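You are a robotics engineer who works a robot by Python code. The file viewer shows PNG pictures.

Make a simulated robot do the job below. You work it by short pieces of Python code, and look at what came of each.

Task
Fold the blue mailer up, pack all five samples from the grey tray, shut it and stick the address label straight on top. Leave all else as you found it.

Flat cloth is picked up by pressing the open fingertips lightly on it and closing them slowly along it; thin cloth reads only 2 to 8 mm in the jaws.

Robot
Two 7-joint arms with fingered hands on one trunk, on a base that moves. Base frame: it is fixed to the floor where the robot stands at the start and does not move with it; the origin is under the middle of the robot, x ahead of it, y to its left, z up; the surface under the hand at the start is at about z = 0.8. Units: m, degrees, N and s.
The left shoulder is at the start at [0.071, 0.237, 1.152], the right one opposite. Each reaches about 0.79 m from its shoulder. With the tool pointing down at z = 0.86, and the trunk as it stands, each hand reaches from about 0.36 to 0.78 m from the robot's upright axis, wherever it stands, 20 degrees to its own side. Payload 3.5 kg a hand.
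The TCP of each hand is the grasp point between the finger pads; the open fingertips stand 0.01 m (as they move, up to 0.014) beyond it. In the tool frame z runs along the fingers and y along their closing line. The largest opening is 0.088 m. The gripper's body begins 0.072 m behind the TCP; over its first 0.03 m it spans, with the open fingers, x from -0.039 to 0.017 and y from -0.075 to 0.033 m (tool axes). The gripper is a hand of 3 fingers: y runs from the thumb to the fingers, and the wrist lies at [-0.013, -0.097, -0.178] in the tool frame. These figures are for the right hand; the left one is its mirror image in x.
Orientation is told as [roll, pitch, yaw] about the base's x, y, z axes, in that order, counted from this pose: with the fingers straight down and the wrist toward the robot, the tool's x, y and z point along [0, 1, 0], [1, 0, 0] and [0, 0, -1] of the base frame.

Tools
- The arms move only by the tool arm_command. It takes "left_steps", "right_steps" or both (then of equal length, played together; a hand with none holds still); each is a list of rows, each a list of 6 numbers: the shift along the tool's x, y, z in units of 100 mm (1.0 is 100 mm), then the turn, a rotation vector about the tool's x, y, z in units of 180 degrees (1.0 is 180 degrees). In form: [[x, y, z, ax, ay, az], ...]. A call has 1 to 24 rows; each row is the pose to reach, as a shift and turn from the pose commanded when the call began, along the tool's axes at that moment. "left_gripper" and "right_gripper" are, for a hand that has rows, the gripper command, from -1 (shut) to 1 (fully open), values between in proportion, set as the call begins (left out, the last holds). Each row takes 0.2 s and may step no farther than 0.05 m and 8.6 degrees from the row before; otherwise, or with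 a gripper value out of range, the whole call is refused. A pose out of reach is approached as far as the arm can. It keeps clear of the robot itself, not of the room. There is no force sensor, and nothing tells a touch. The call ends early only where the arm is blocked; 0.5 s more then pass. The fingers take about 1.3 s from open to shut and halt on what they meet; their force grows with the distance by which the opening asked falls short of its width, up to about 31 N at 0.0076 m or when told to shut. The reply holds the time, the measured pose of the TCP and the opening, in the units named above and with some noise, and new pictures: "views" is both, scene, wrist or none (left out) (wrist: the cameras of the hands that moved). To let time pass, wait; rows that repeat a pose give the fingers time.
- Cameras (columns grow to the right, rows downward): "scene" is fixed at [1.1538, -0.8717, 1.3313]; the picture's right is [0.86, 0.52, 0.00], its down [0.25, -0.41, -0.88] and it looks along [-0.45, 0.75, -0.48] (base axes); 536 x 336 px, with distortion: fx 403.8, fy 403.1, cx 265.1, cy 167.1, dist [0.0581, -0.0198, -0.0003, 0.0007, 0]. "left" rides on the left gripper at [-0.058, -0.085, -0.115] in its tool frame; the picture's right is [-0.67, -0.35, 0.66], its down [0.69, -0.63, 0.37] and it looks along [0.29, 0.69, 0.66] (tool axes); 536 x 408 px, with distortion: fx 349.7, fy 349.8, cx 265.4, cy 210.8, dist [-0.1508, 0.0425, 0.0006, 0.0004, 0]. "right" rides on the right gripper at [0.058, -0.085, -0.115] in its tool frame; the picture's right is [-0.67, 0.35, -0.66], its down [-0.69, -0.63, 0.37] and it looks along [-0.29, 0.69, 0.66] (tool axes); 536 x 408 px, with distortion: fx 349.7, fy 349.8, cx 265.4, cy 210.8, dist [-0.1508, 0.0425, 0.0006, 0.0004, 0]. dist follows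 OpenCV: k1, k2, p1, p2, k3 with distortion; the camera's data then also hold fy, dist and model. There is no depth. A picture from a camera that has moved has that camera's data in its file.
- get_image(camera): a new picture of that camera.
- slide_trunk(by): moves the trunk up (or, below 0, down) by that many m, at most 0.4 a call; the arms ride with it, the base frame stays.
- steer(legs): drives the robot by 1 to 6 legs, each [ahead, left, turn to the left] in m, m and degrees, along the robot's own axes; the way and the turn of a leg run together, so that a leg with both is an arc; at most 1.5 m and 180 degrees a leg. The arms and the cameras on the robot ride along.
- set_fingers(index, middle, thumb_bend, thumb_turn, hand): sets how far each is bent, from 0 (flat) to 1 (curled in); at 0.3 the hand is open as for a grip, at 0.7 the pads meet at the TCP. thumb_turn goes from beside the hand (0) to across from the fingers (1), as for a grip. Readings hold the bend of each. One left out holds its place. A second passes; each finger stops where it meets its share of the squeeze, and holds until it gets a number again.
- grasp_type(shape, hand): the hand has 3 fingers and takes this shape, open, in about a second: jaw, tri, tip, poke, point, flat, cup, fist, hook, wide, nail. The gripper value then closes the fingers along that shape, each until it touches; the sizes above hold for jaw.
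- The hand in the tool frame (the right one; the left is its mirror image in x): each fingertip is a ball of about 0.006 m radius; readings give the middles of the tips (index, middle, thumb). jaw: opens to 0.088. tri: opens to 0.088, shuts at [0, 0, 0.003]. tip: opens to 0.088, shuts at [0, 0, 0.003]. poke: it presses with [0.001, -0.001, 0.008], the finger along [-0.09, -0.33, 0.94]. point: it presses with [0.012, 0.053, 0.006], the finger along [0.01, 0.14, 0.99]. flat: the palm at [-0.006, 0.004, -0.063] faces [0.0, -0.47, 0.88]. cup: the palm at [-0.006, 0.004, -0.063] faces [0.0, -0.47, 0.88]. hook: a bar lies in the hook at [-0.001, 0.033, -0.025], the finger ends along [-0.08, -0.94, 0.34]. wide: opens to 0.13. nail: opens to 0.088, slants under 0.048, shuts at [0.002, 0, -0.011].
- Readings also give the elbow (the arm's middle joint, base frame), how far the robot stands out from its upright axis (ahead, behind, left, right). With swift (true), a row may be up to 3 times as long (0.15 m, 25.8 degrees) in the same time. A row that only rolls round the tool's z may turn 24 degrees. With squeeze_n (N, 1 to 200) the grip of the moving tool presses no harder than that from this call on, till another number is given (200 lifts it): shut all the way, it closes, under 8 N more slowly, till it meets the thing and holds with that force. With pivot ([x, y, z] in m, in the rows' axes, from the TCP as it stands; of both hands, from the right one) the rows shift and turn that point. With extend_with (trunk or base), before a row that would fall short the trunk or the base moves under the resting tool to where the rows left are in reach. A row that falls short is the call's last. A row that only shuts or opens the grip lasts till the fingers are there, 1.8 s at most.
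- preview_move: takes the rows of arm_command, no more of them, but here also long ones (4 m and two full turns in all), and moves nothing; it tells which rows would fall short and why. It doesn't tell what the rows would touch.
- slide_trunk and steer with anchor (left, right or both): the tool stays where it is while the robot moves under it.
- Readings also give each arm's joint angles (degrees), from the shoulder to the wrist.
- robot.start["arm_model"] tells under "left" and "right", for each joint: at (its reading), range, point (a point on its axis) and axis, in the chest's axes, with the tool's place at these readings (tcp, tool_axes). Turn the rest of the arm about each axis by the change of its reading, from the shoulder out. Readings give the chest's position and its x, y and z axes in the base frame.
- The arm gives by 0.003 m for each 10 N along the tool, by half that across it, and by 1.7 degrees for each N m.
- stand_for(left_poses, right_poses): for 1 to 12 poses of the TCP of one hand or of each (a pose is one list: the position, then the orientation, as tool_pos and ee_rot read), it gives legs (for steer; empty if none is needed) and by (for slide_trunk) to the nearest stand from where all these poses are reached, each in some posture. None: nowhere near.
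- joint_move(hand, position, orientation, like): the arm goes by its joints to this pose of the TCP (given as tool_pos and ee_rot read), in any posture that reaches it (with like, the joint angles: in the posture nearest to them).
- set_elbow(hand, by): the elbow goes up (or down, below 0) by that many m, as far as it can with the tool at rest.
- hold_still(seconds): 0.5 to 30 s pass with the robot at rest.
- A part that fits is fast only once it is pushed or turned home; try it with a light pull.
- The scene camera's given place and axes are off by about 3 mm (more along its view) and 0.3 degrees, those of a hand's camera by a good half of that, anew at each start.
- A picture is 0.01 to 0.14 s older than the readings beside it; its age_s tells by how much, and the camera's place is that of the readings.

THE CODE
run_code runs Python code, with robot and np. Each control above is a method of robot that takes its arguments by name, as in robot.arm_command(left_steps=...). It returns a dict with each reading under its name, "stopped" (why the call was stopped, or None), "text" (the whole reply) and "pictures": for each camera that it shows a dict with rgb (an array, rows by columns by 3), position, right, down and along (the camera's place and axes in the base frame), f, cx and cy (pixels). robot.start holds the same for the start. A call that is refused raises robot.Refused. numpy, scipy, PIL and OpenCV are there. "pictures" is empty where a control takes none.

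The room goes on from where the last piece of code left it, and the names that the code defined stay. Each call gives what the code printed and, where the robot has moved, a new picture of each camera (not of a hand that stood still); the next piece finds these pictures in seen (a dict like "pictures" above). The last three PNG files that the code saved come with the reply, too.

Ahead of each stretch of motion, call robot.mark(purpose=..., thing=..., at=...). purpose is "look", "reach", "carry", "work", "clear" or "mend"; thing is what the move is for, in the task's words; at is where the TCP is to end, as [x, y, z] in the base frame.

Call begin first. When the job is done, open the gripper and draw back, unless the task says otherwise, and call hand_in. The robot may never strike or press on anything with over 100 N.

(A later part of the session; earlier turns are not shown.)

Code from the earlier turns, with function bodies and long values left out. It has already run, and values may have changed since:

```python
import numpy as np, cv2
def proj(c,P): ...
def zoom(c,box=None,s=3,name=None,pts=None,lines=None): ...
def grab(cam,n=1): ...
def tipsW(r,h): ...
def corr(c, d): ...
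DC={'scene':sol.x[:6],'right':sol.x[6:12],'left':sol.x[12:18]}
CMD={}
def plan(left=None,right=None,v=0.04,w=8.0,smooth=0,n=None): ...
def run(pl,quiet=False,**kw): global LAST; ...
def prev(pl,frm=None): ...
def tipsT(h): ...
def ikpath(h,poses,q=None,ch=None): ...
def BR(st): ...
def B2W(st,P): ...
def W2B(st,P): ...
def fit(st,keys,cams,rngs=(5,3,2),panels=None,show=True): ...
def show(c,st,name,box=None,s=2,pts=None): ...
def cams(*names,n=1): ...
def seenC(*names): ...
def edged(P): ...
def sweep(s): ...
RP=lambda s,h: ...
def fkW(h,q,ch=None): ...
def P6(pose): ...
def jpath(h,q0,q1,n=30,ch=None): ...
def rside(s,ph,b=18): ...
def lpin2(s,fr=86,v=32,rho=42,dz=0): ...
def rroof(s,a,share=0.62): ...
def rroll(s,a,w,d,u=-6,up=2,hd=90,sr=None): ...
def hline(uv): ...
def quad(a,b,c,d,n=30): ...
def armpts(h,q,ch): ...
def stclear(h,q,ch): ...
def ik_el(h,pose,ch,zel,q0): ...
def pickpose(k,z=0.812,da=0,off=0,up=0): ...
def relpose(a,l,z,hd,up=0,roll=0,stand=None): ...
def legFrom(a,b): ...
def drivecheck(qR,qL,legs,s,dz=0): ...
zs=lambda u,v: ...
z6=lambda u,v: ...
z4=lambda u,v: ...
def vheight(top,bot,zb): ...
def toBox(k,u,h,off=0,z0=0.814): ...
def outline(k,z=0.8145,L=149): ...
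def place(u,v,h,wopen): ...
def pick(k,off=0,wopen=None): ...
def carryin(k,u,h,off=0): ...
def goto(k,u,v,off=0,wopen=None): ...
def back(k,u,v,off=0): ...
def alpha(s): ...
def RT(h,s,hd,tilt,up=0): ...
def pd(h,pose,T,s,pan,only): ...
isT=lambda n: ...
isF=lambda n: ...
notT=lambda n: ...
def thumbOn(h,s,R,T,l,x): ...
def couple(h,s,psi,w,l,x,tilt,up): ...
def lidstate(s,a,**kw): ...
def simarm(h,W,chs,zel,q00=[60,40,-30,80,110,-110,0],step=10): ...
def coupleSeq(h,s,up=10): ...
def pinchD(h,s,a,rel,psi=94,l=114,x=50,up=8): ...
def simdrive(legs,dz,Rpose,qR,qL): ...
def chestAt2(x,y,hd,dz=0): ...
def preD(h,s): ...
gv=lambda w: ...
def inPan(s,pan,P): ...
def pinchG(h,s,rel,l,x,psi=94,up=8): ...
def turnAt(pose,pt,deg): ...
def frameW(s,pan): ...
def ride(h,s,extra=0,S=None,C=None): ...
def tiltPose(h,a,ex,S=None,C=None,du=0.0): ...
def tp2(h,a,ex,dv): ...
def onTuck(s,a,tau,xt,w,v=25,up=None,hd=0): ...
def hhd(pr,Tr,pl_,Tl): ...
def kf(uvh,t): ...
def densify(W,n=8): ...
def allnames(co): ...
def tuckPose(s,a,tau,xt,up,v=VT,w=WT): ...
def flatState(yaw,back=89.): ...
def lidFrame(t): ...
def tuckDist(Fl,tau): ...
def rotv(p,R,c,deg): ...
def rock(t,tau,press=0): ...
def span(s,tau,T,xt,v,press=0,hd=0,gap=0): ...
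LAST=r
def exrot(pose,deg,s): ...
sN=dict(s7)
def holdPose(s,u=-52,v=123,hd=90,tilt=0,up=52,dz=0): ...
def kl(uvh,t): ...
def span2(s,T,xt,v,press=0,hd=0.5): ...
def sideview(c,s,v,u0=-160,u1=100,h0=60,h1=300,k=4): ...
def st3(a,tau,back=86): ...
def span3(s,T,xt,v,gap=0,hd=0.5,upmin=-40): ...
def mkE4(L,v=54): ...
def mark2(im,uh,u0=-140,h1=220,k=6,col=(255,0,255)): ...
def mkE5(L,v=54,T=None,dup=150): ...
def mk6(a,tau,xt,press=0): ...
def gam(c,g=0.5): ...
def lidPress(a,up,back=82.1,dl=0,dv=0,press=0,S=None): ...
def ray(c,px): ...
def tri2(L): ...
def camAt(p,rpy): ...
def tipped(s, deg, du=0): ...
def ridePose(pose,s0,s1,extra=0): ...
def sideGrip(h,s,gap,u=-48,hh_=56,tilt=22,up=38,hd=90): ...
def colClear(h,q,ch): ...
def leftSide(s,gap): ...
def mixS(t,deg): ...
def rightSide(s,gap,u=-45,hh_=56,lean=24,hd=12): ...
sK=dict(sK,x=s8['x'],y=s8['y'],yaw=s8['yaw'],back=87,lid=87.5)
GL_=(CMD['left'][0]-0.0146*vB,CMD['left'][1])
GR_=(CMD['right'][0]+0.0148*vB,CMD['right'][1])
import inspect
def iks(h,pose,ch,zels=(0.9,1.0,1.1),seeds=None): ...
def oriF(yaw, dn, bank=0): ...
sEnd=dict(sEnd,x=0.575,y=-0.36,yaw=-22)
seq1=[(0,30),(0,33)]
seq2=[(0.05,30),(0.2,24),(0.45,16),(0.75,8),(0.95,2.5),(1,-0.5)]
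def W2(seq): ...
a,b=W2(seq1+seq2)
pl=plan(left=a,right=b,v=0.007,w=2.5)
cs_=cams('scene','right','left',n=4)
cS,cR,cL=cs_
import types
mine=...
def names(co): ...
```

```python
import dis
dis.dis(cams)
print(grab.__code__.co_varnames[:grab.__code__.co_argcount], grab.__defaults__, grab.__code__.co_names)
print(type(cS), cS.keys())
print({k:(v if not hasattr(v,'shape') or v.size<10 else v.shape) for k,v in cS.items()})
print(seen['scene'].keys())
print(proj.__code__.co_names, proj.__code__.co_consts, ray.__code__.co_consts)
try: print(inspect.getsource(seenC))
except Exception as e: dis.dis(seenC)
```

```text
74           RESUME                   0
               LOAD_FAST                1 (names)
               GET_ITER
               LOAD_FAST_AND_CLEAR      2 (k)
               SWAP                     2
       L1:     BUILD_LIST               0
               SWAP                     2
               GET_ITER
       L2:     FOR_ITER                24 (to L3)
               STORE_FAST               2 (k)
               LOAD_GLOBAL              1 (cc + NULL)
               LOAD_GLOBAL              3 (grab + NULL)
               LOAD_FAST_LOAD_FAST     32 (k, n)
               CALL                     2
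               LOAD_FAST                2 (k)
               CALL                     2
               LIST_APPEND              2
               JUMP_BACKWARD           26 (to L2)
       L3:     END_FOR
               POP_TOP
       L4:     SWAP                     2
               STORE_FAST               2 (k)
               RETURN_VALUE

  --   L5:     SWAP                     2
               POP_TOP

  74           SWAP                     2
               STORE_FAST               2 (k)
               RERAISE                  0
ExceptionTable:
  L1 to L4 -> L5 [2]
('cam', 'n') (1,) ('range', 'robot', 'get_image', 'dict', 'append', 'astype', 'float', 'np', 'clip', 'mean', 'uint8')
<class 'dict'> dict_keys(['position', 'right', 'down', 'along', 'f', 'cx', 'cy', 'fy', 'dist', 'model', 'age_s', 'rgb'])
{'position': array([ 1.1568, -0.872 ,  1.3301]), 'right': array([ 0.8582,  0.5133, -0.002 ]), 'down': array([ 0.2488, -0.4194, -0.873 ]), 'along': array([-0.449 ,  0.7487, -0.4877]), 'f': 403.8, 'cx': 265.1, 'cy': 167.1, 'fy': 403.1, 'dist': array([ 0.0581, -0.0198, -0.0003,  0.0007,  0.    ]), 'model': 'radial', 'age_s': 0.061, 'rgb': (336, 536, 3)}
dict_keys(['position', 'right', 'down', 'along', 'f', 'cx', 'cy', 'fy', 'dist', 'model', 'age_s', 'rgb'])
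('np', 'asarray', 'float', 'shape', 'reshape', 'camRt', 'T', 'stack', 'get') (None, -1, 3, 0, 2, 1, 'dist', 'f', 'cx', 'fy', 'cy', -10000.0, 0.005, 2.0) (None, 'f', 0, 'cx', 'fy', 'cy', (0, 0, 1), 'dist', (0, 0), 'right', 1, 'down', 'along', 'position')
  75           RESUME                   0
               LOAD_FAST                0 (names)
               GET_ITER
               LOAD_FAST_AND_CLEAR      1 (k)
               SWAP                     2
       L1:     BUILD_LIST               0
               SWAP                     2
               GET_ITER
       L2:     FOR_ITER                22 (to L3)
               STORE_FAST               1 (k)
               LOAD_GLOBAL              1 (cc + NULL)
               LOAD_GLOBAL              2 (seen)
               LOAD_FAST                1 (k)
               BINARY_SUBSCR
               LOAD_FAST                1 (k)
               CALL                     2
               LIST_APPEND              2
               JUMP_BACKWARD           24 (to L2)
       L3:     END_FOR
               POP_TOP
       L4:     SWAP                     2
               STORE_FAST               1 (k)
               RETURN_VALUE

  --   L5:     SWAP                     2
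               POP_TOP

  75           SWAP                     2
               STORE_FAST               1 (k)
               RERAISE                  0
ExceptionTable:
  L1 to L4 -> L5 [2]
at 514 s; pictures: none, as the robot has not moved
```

```python
import linecache
def cc(c,name): return corr(c,DC[name])
cS,cR,cL=cams('scene','right','left',n=4)
sN=fit(dict(sEnd,lid=87.5),['x','y','yaw','pitch','z'],[cS,cR,cL],[8,5,3,2])
show(cS,sN,'/tmp/now_s.png',(30,90,300,270),4); show(cR,sN,'/tmp/zr.png',(0,0,400,360),3); show(cL,sN,'/tmp/zl.png',(200,140,536,408),3)
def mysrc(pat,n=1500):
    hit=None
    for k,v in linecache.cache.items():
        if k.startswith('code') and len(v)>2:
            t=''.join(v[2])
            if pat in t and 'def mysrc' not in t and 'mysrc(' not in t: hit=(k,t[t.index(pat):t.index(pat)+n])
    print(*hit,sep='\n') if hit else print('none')
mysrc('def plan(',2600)
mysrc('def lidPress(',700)
print([np.round(W2B(sN,t),1) for t in tipsW(LAST,'left')])
print([np.round(W2B(sN,t),1) for t in tipsW(LAST,'right')])
```

```text
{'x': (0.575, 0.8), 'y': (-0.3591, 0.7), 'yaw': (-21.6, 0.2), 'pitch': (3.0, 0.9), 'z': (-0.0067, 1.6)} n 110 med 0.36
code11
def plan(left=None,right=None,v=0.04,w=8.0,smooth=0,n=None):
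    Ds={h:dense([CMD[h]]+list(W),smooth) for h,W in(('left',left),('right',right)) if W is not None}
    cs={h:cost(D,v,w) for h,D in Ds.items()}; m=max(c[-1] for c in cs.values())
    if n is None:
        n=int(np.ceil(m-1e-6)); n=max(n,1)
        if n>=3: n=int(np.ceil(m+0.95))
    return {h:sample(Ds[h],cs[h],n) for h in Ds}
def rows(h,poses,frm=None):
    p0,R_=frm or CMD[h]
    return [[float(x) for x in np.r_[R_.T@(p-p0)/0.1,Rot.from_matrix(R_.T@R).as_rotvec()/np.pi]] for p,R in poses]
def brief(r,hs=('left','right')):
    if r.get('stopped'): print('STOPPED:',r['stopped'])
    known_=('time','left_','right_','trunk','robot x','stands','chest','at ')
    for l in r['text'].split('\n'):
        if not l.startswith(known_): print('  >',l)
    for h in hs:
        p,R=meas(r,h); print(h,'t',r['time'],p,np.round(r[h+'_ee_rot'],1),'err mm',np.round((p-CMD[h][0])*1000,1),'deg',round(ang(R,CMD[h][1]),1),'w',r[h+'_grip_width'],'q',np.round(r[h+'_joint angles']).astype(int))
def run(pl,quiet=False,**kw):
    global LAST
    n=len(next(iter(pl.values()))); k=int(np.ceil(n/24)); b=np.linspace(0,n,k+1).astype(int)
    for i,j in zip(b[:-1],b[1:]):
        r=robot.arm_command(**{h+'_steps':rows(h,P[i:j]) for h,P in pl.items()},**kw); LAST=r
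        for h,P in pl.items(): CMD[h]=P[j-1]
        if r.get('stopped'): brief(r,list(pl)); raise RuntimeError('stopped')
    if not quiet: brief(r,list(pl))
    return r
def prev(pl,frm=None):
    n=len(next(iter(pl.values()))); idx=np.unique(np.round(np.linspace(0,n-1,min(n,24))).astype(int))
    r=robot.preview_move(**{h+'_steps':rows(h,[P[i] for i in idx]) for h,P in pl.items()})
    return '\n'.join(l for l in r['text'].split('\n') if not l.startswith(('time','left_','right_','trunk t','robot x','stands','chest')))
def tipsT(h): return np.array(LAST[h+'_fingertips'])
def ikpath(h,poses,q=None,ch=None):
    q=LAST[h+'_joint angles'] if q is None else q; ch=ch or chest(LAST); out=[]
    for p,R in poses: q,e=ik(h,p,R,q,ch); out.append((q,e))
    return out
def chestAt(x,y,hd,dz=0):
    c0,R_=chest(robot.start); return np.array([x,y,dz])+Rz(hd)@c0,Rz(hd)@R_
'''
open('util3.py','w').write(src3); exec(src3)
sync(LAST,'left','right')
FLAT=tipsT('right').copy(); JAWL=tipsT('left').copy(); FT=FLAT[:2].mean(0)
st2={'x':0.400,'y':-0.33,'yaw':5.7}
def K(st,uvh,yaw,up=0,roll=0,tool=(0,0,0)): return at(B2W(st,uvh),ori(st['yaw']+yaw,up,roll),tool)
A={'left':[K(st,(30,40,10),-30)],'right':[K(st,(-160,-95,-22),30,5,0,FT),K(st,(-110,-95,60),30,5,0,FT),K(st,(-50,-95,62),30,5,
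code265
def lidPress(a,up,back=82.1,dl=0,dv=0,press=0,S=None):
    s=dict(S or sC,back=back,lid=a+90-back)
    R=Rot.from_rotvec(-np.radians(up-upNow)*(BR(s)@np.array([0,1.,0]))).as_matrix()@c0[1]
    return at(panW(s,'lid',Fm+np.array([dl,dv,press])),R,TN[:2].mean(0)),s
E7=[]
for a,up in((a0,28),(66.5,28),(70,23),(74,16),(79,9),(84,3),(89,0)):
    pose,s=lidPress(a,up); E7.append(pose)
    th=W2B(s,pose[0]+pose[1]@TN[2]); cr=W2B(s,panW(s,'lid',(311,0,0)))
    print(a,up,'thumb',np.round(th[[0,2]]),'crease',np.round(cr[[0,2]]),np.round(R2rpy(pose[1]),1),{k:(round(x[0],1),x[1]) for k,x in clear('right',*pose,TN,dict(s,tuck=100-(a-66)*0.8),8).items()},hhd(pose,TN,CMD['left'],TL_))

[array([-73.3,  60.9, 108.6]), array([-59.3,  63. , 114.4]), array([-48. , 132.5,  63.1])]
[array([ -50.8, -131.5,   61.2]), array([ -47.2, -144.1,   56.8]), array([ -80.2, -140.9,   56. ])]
at 514 s; pictures: now_s.png, zr.png, zl.png
```

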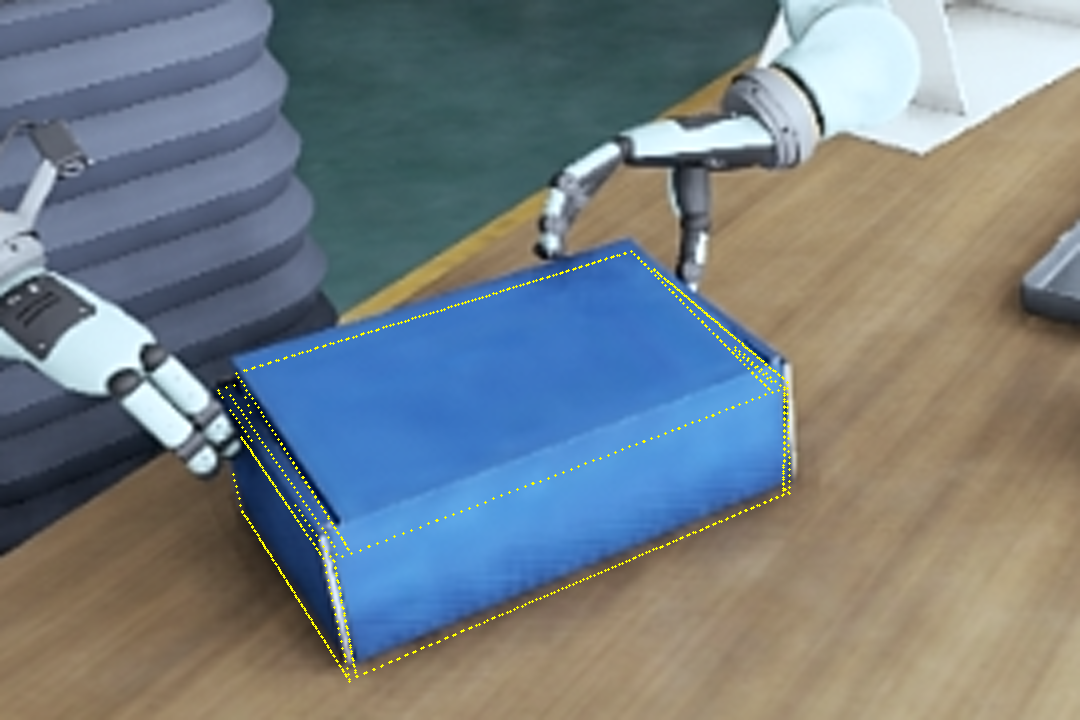

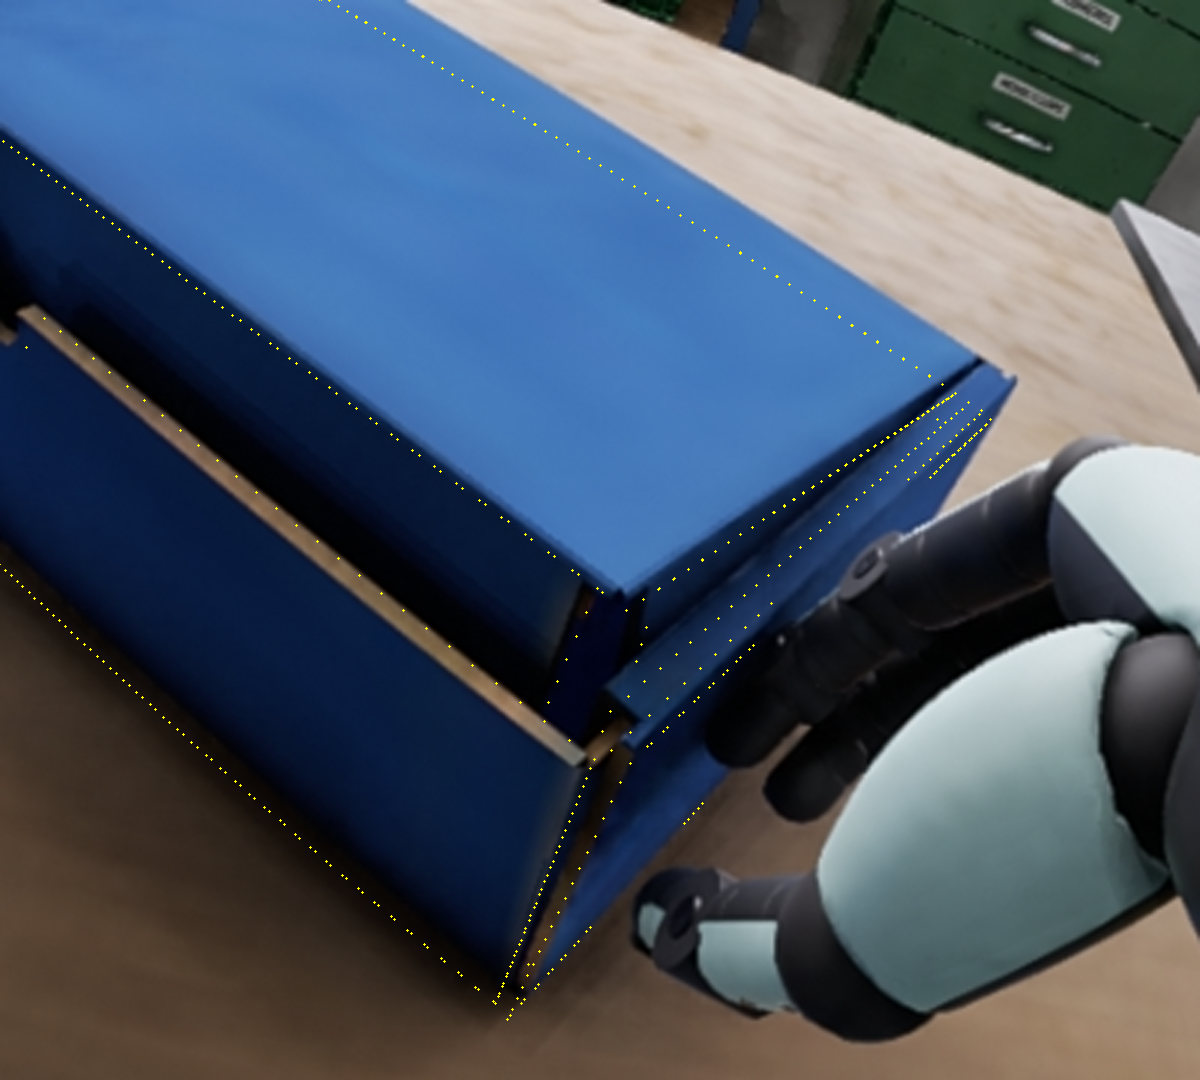

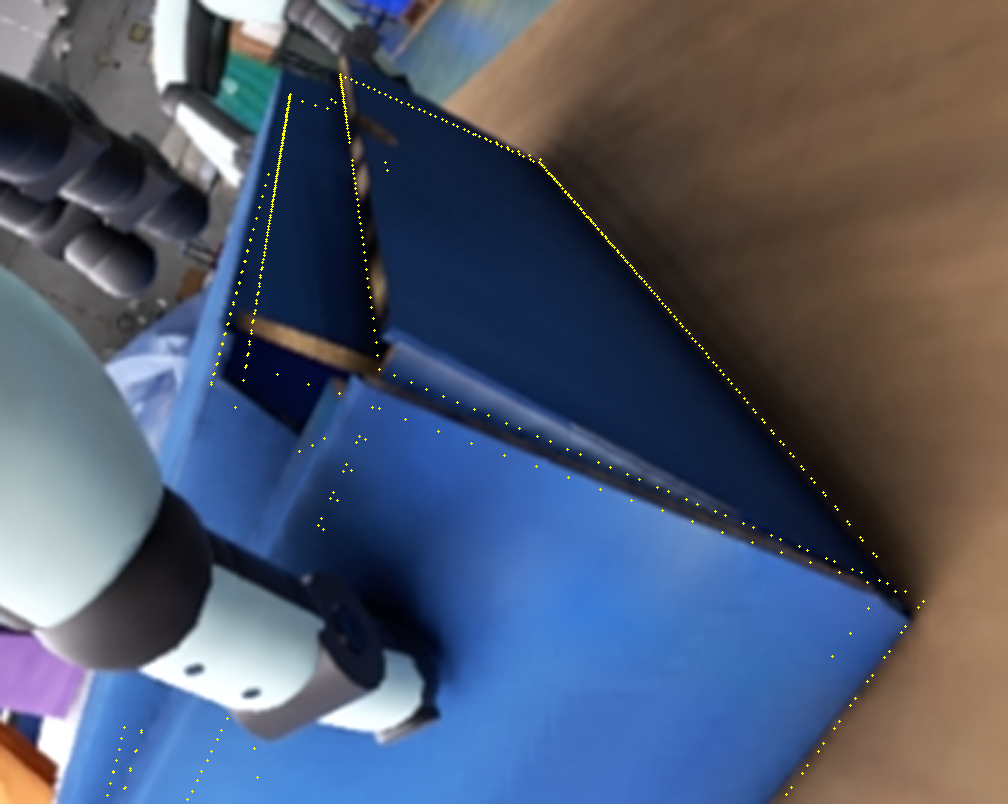

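```python
sN=fit(dict(sEnd,lid=86.5,back=88),['x','y','yaw'],[cS,cR,cL],[5,3,2])
sN=fit(sN,['x','y','yaw','back','front','lid'],[cS,cR,cL],[3,2,2]); print(alpha(sN))
show(cS,sN,'/tmp/now_s.png',(30,90,300,270),4); show(cR,sN,'/tmp/zr.png',(0,0,400,360),3); show(cL,sN,'/tmp/zl.png',(200,140,536,408),3)
print([np.round(W2B(sN,t),1) for t in tipsW(LAST,'left')])
print([np.round(W2B(sN,t),1) for t in tipsW(LAST,'right')])
for h in ('left','right'):
    print(h,'cmd tips',[np.round(W2B(sN,CMD[h][0]+CMD[h][1]@t),1) for t in tipsT(h)])
```

```text
{'x': (0.5765, 0.3), 'y': (-0.3601, 0.4), 'yaw': (-21.6, 0.1)} n 105 med 0.7
{'x': (0.5768, 0.5), 'y': (-0.3605, 0.5), 'yaw': (-21.5, 0.2), 'back': (88.5, 0.8), 'front': (84.4, 0.5), 'lid': (88.0, 2.2)} n 106 med 0.32
86.48159452550325
[array([-69.6,  61.6, 104.6]), array([-55.3,  63.7, 109.6]), array([-46.6, 133.2,  57.8])]
[array([ -49.9, -130.8,   56.1]), array([ -46.5, -143.4,   51.5]), array([ -79.6, -140.2,   52.4])]
left cmd tips [array([-70.4,  59.8, 104.1]), array([-56.1,  61.8, 109.1]), array([-46.6, 130.3,  56.2])]
right cmd tips [array([ -50.7, -126. ,   54.4]), array([ -47.2, -138.6,   49.7]), array([ -80.3, -135.6,   50.7])]
at 514 s; pictures: now_s.png, zr.png, zl.png
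```

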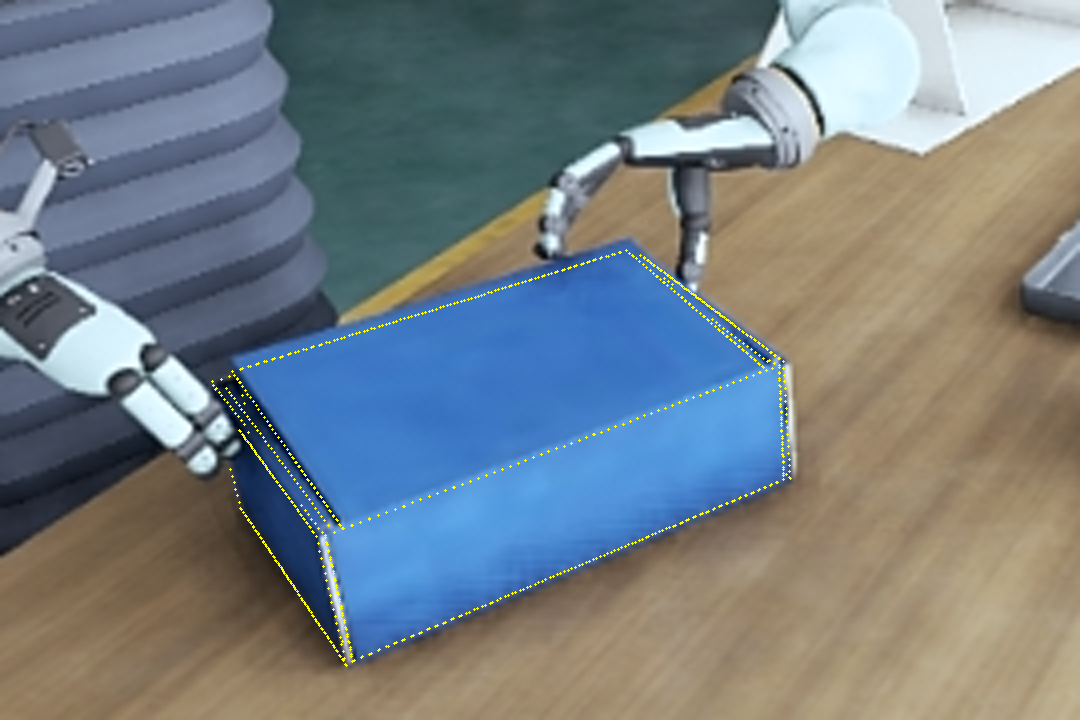

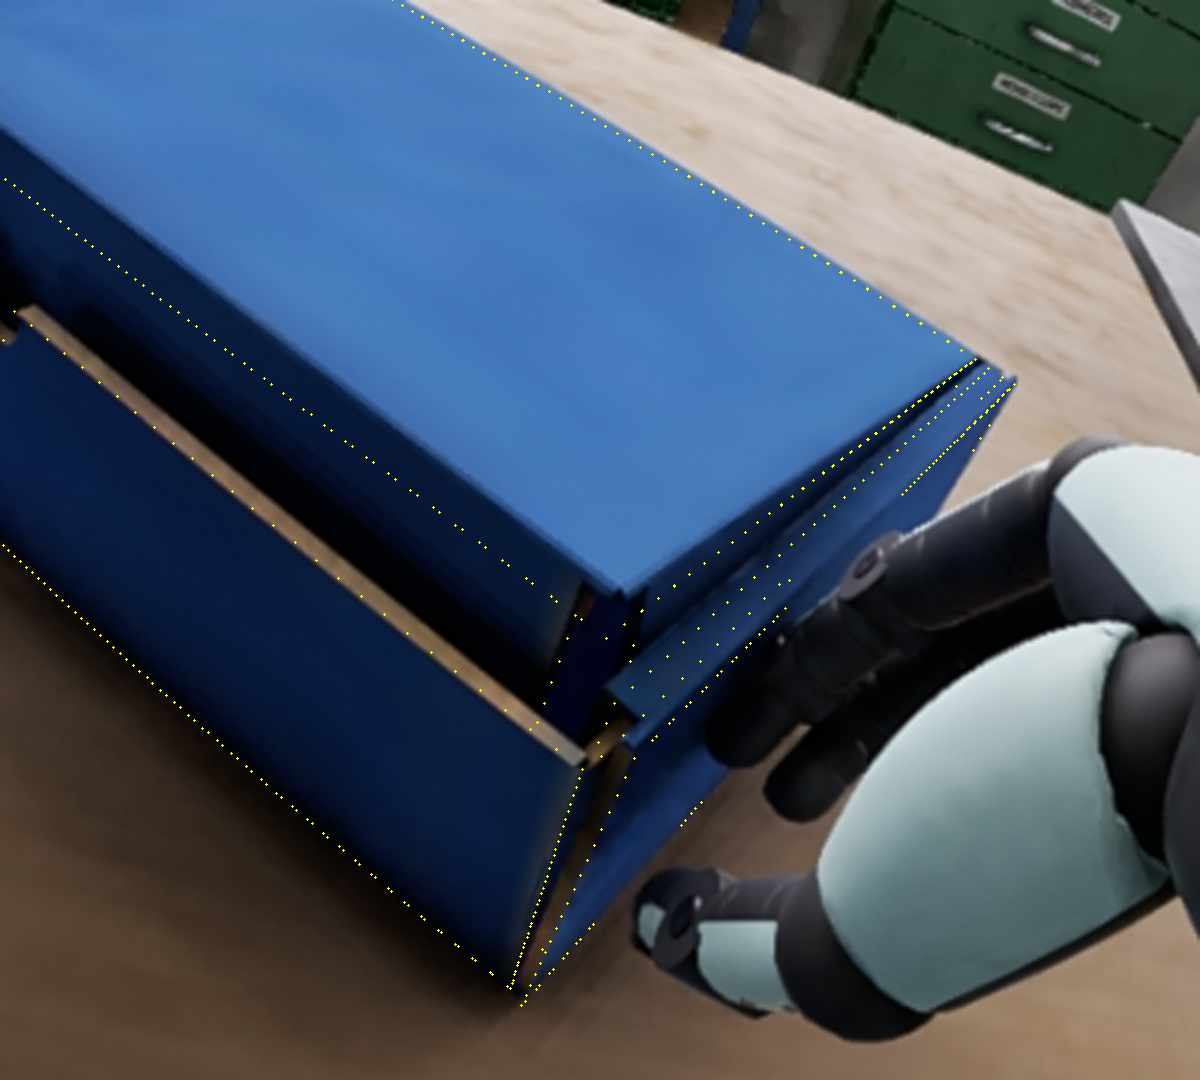

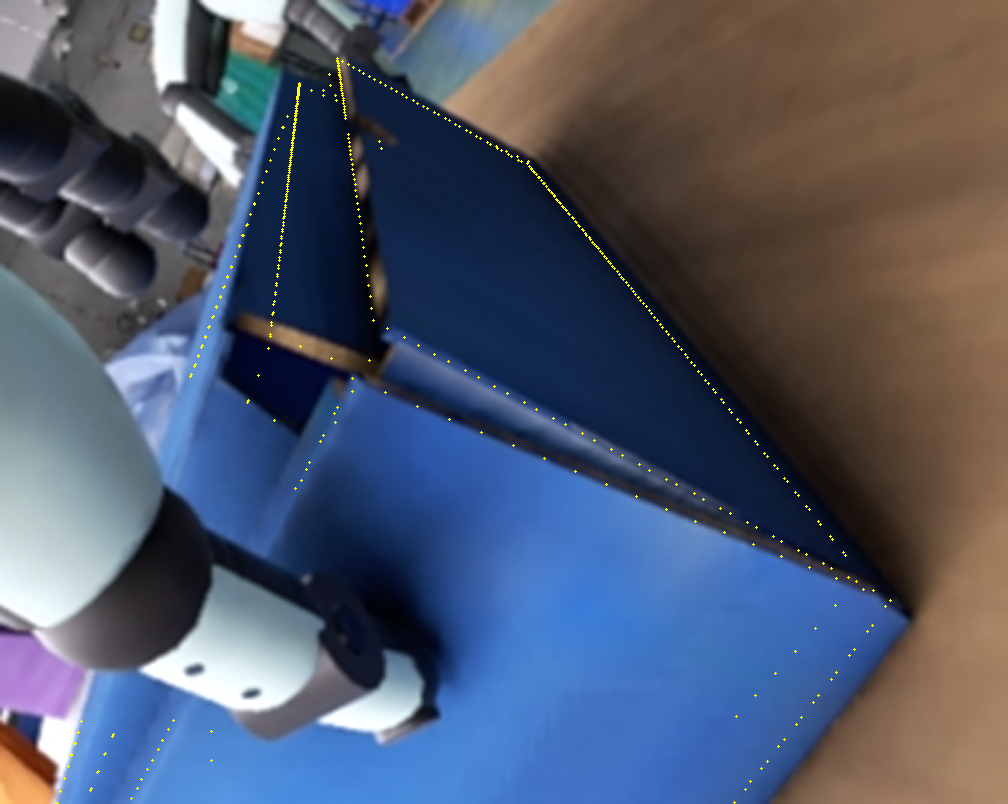

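```python
sN=dict(sN,lid=86,back=88.5,front=86)
RBn=BR(sN)
def sh(pose,d): return (pose[0]+RBn@np.array(d,float)/1000,pose[1])
L0=CMD['left']; R0_=CMD['right']
L1=sh(L0,(0,8,0)); L2=sh(L0,(9,11,-3)); L3=sh(L0,(9,11,-14))
R1=sh(R0_,(0,-9,0)); R2=sh(R0_,(0,-14,2)); R3=sh(R0_,(0,-18,6))
pl=plan(left=[L1,L2,L3],right=[R1,R2,R3],v=0.007,w=3)
print(len(pl['left']),prev(pl)); print(prev(plan(left=[sh(L0,(9,11,-25))])))
robot.mark(purpose='work',thing='blue mailer: press the lid shut',at=[float(x) for x in L3[0]])
r=run(pl)
cS,cR,cL=cams('scene','right','left',n=3)
print([np.round(W2B(sN,t),1) for t in tipsW(LAST,'left')])
zoom(cS,(30,90,300,270),4,'/tmp/now_s.png'); zoom(cR,(0,0,400,360),3,'/tmp/zr.png'); zoom(cL,(200,140,536,408),3,'/tmp/zl.png')
```

```text
6 every row is in reach
left fingertips at the last pose, as now bent (base frame): [[0.545, -0.274, 0.893], [0.558, -0.278, 0.898], [0.593, -0.218, 0.846]]
right fingertips at the last pose, as now bent (base frame): [[0.477, -0.476, 0.865], [0.476, -0.489, 0.86], [0.445, -0.475, 0.861]]
every row is in reach
left fingertips at the last pose, as now bent (base frame): [[0.545, -0.274, 0.882], [0.558, -0.278, 0.887], [0.593, -0.218, 0.834]]
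  > left joints allow a turn about the tool's z of: [190.0, -230.0]
  > right joints allow a turn about the tool's z of: [90.0, -310.0]
left t 515.6 [ 0.5719 -0.2464  0.872 ] [  25.2  -35.2 -127.3] err mm [ 0.1 -3.7  0.4] deg 0.2 w 0.0756 q [ 50  38 -89  40 -29  91   0]
right t 515.6 [ 0.4613 -0.4804  0.8648] [ 23.4  -5.5 -11.1] err mm [-0.1 -2.   1.8] deg 0.2 w 0.0232 q [ 38  44 -81 108   9 -57 126]
[array([-60.3,  67.1,  90.8]), array([-45.5,  69.3,  95.5]), array([-36.9, 136.4,  42. ])]
at 516 s; pictures: scene, right, left, now_s.png, zr.png, zl.png
```

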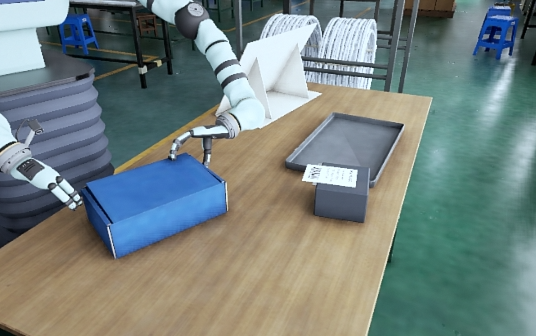

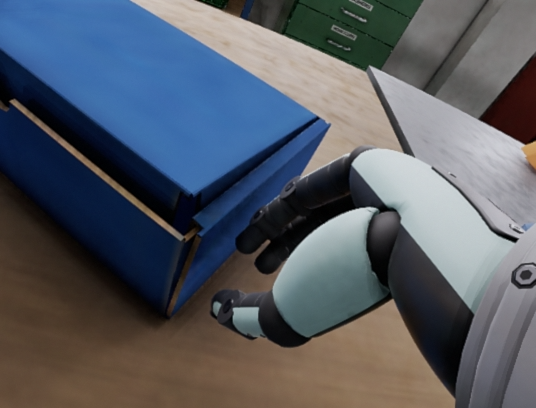

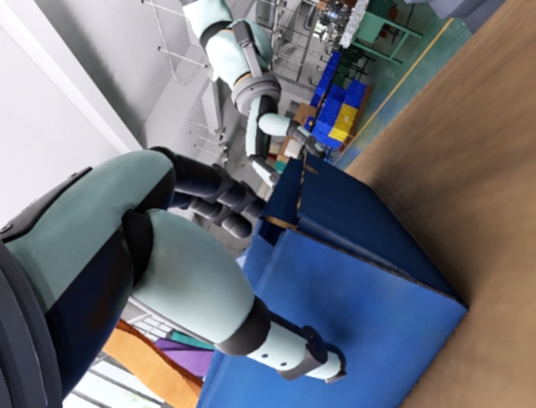

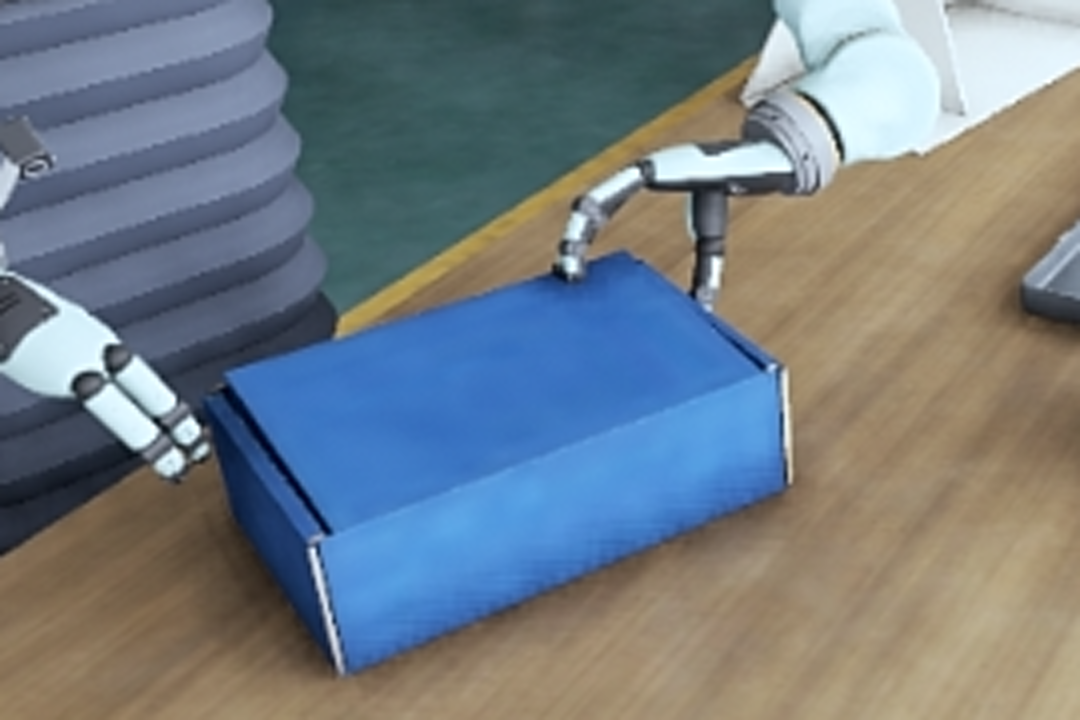

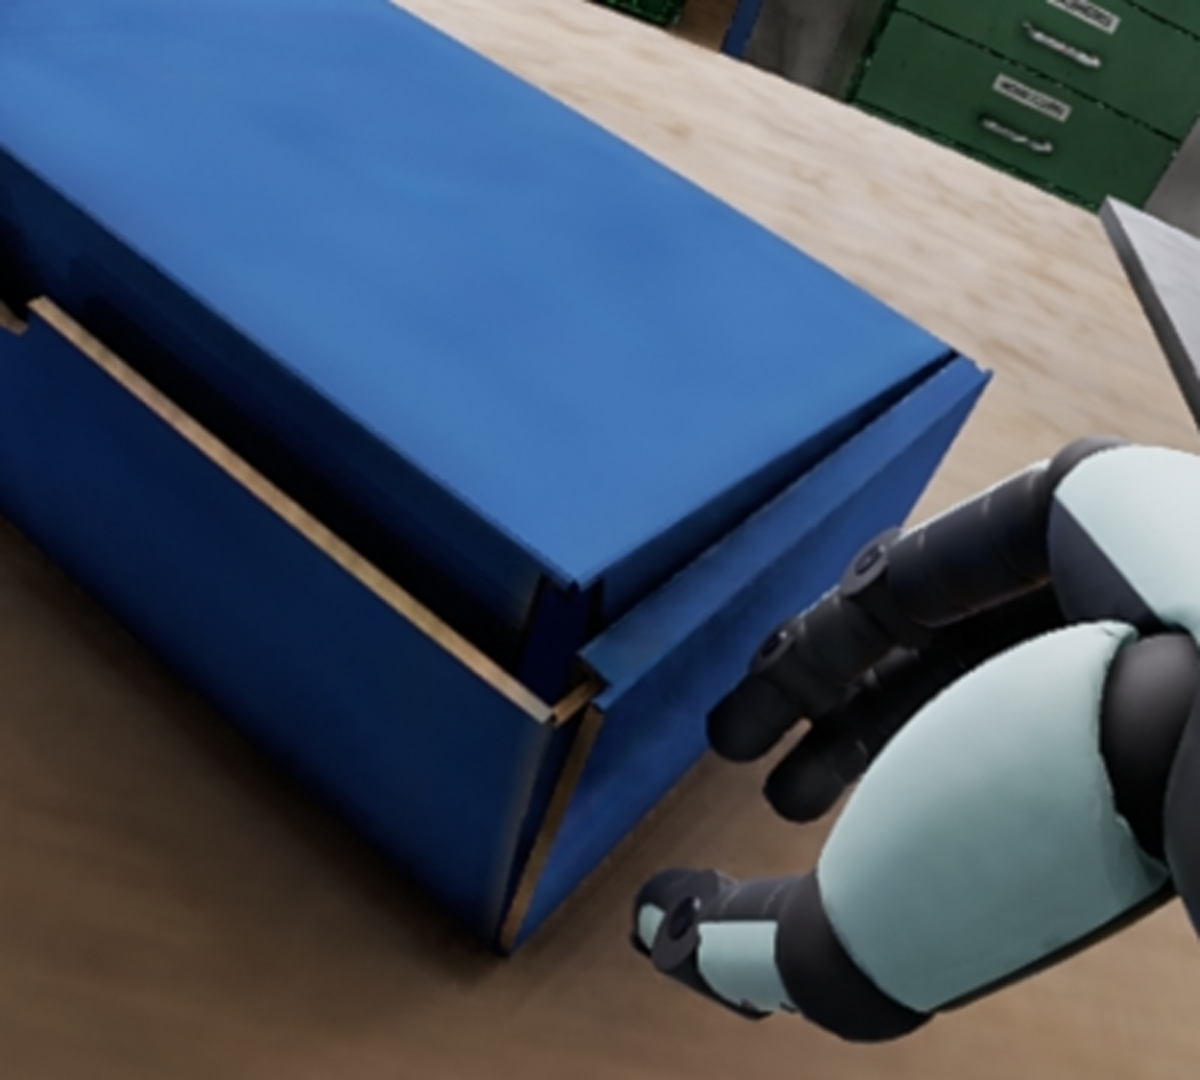

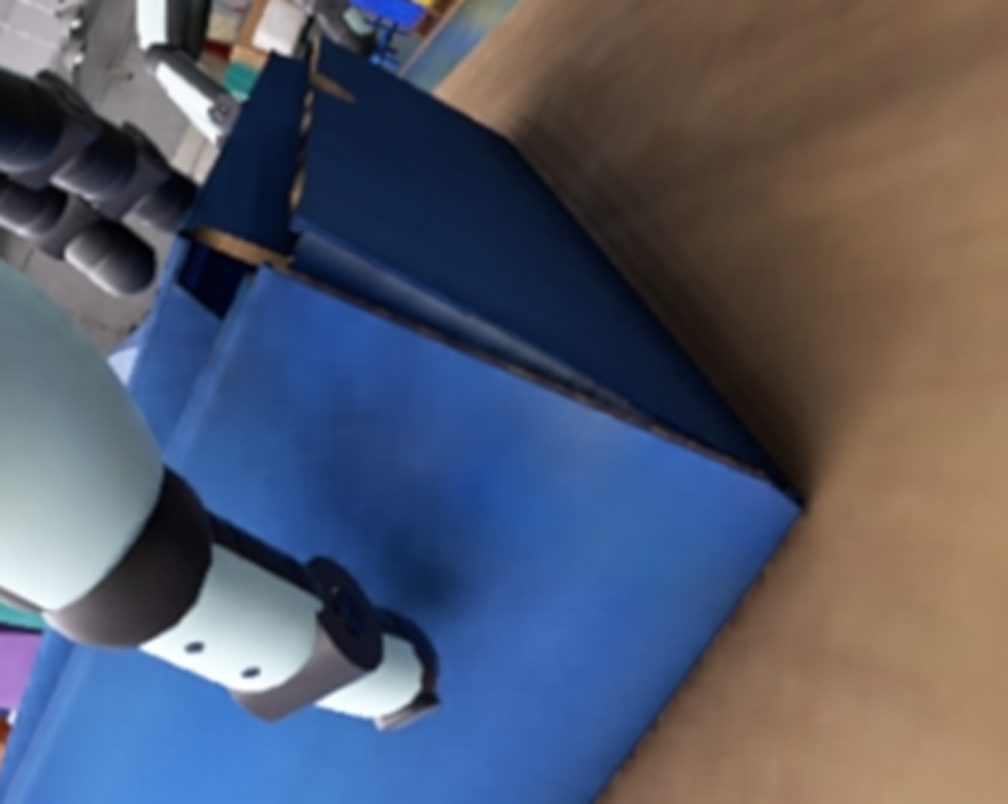

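```python
L4=sh(L0,(9,11,-22.5))
robot.mark(purpose='work',thing='blue mailer: press the lid shut',at=[float(x) for x in L4[0]])
r=run(plan(left=[L4],v=0.004,w=3))
cS,cR,cL=cams('scene','right','left',n=3)
sN=fit(dict(sN,lid=91.5,back=88.5),['x','y','yaw'],[cS,cR,cL],[5,3,2])
print([np.round(W2B(sN,t),1) for t in tipsW(LAST,'left')])
show(cS,sN,'/tmp/now_s.png',(30,90,300,270),4); zoom(cR,(0,0,400,360),3,'/tmp/zr.png'); zoom(cL,(200,140,536,408),3,'/tmp/zl.png')
```

```text
> left joints allow a turn about the tool's z of: [190.0, -240.0]
left t 516.9 [ 0.5715 -0.2447  0.8633] [  25.2  -35.2 -127.3] err mm [-0.3 -2.   0.2] deg 0.2 w 0.0759 q [ 49  36 -89  36 -30  94  -2]
{'x': (0.5801, 0.5), 'y': (-0.3631, 0.6), 'yaw': (-21.3, 0.2)} n 125 med 0.65
[array([-64.6,  70.4,  80.5]), array([-50.3,  72.2,  86.8]), array([-39.7, 139.8,  33. ])]
at 517 s; pictures: scene, left, now_s.png, zr.png, zl.png
```

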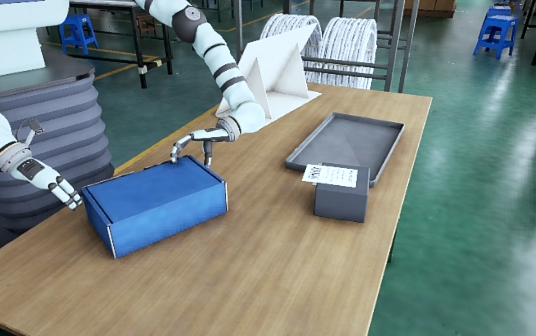

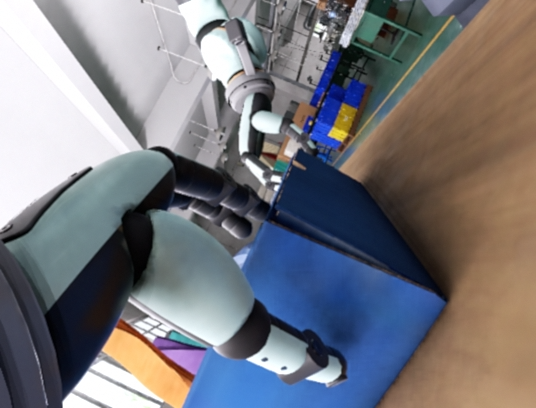

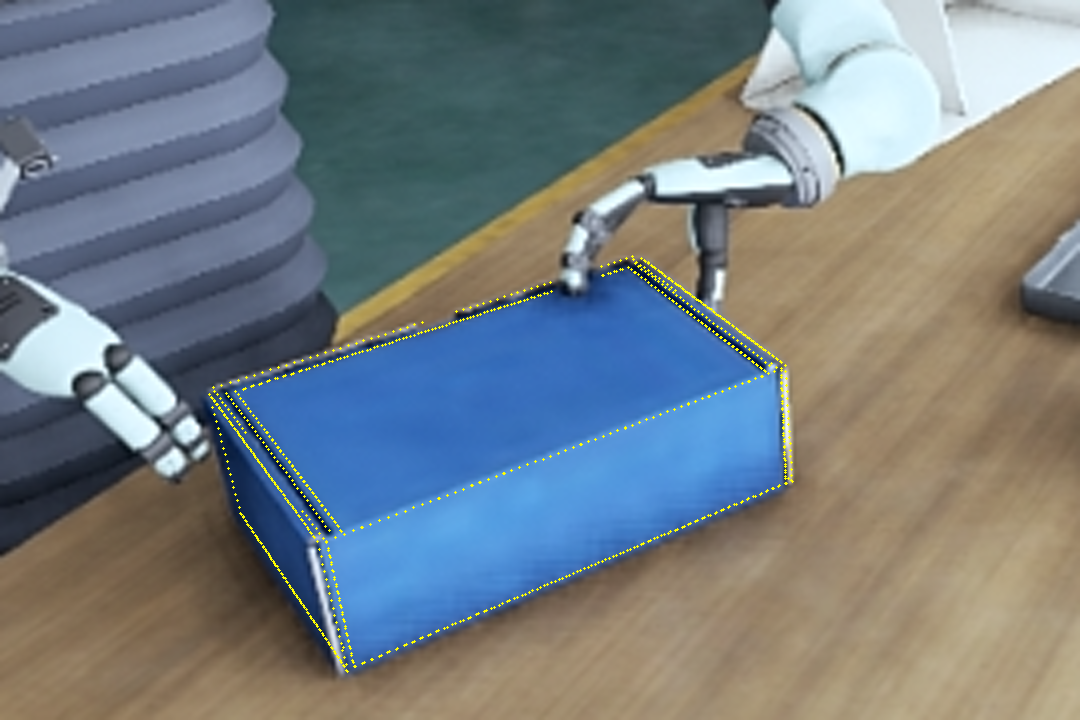

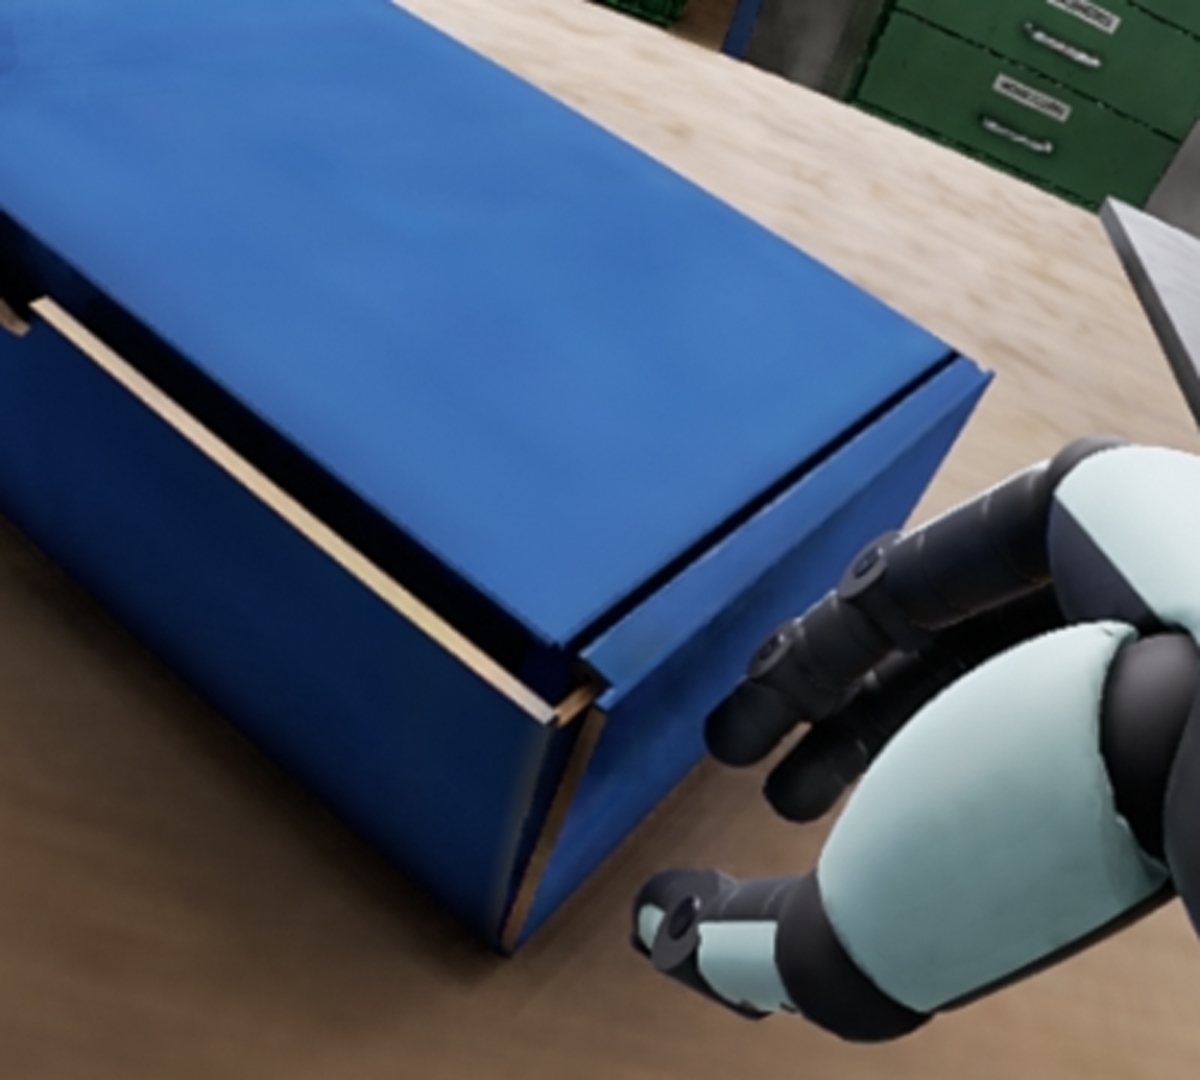

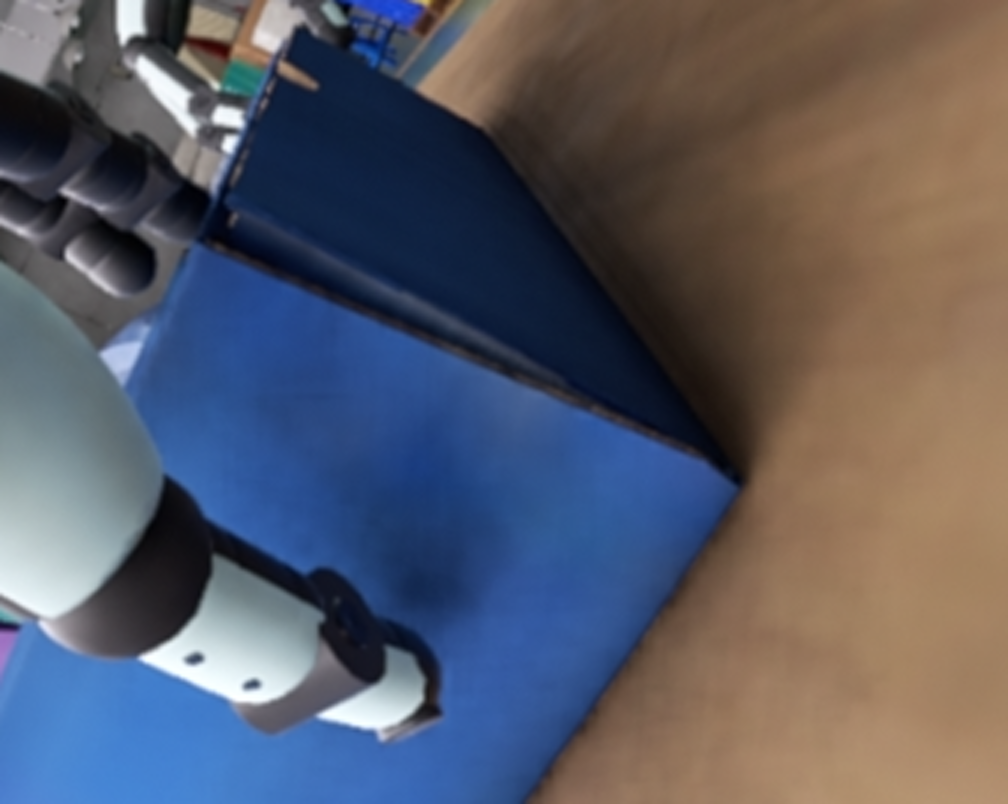

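```python
L5=sh(L0,(9,11,-26))
robot.mark(purpose='work',thing='blue mailer: press the lid home',at=[float(x) for x in L5[0]])
r=run(plan(left=[L5],v=0.004,w=3))
cS,cR,cL=cams('scene','right','left',n=3)
print([np.round(W2B(sN,t),1) for t in tipsW(LAST,'left')])
sN2=fit(dict(sN,lid=93,back=88.5,front=85),['x','y','yaw','front','back','lid'],[cS,cR,cL],[4,3,2]); print(alpha(sN2))
show(cS,sN2,'/tmp/now_s.png',(30,90,300,270),4); show(cR,sN2,'/tmp/zr.png',(0,0,400,360),3); show(cL,sN2,'/tmp/zl.png',(200,140,536,408),3)
```

```text
> left joints allow a turn about the tool's z of: [190.0, -240.0]
left t 517.4 [ 0.5714 -0.2448  0.8599] [  25.1  -35.2 -127.3] err mm [-0.4 -2.1  0.3] deg 0.3 w 0.0748 q [ 49  35 -89  33 -30  95  -3]
[array([-65.3,  72. ,  78.1]), array([-50.3,  72. ,  83.4]), array([-39.8, 139.6,  29.6])]
{'x': (0.5782, 0.4), 'y': (-0.367, 0.4), 'yaw': (-21.9, 0.1), 'front': (87.3, 0.5), 'back': (93.5, 4.0), 'lid': (92.4, 12.5)} n 139 med 0.38
95.87279477220108
at 517 s; pictures: scene, left, now_s.png, zr.png, zl.png
```

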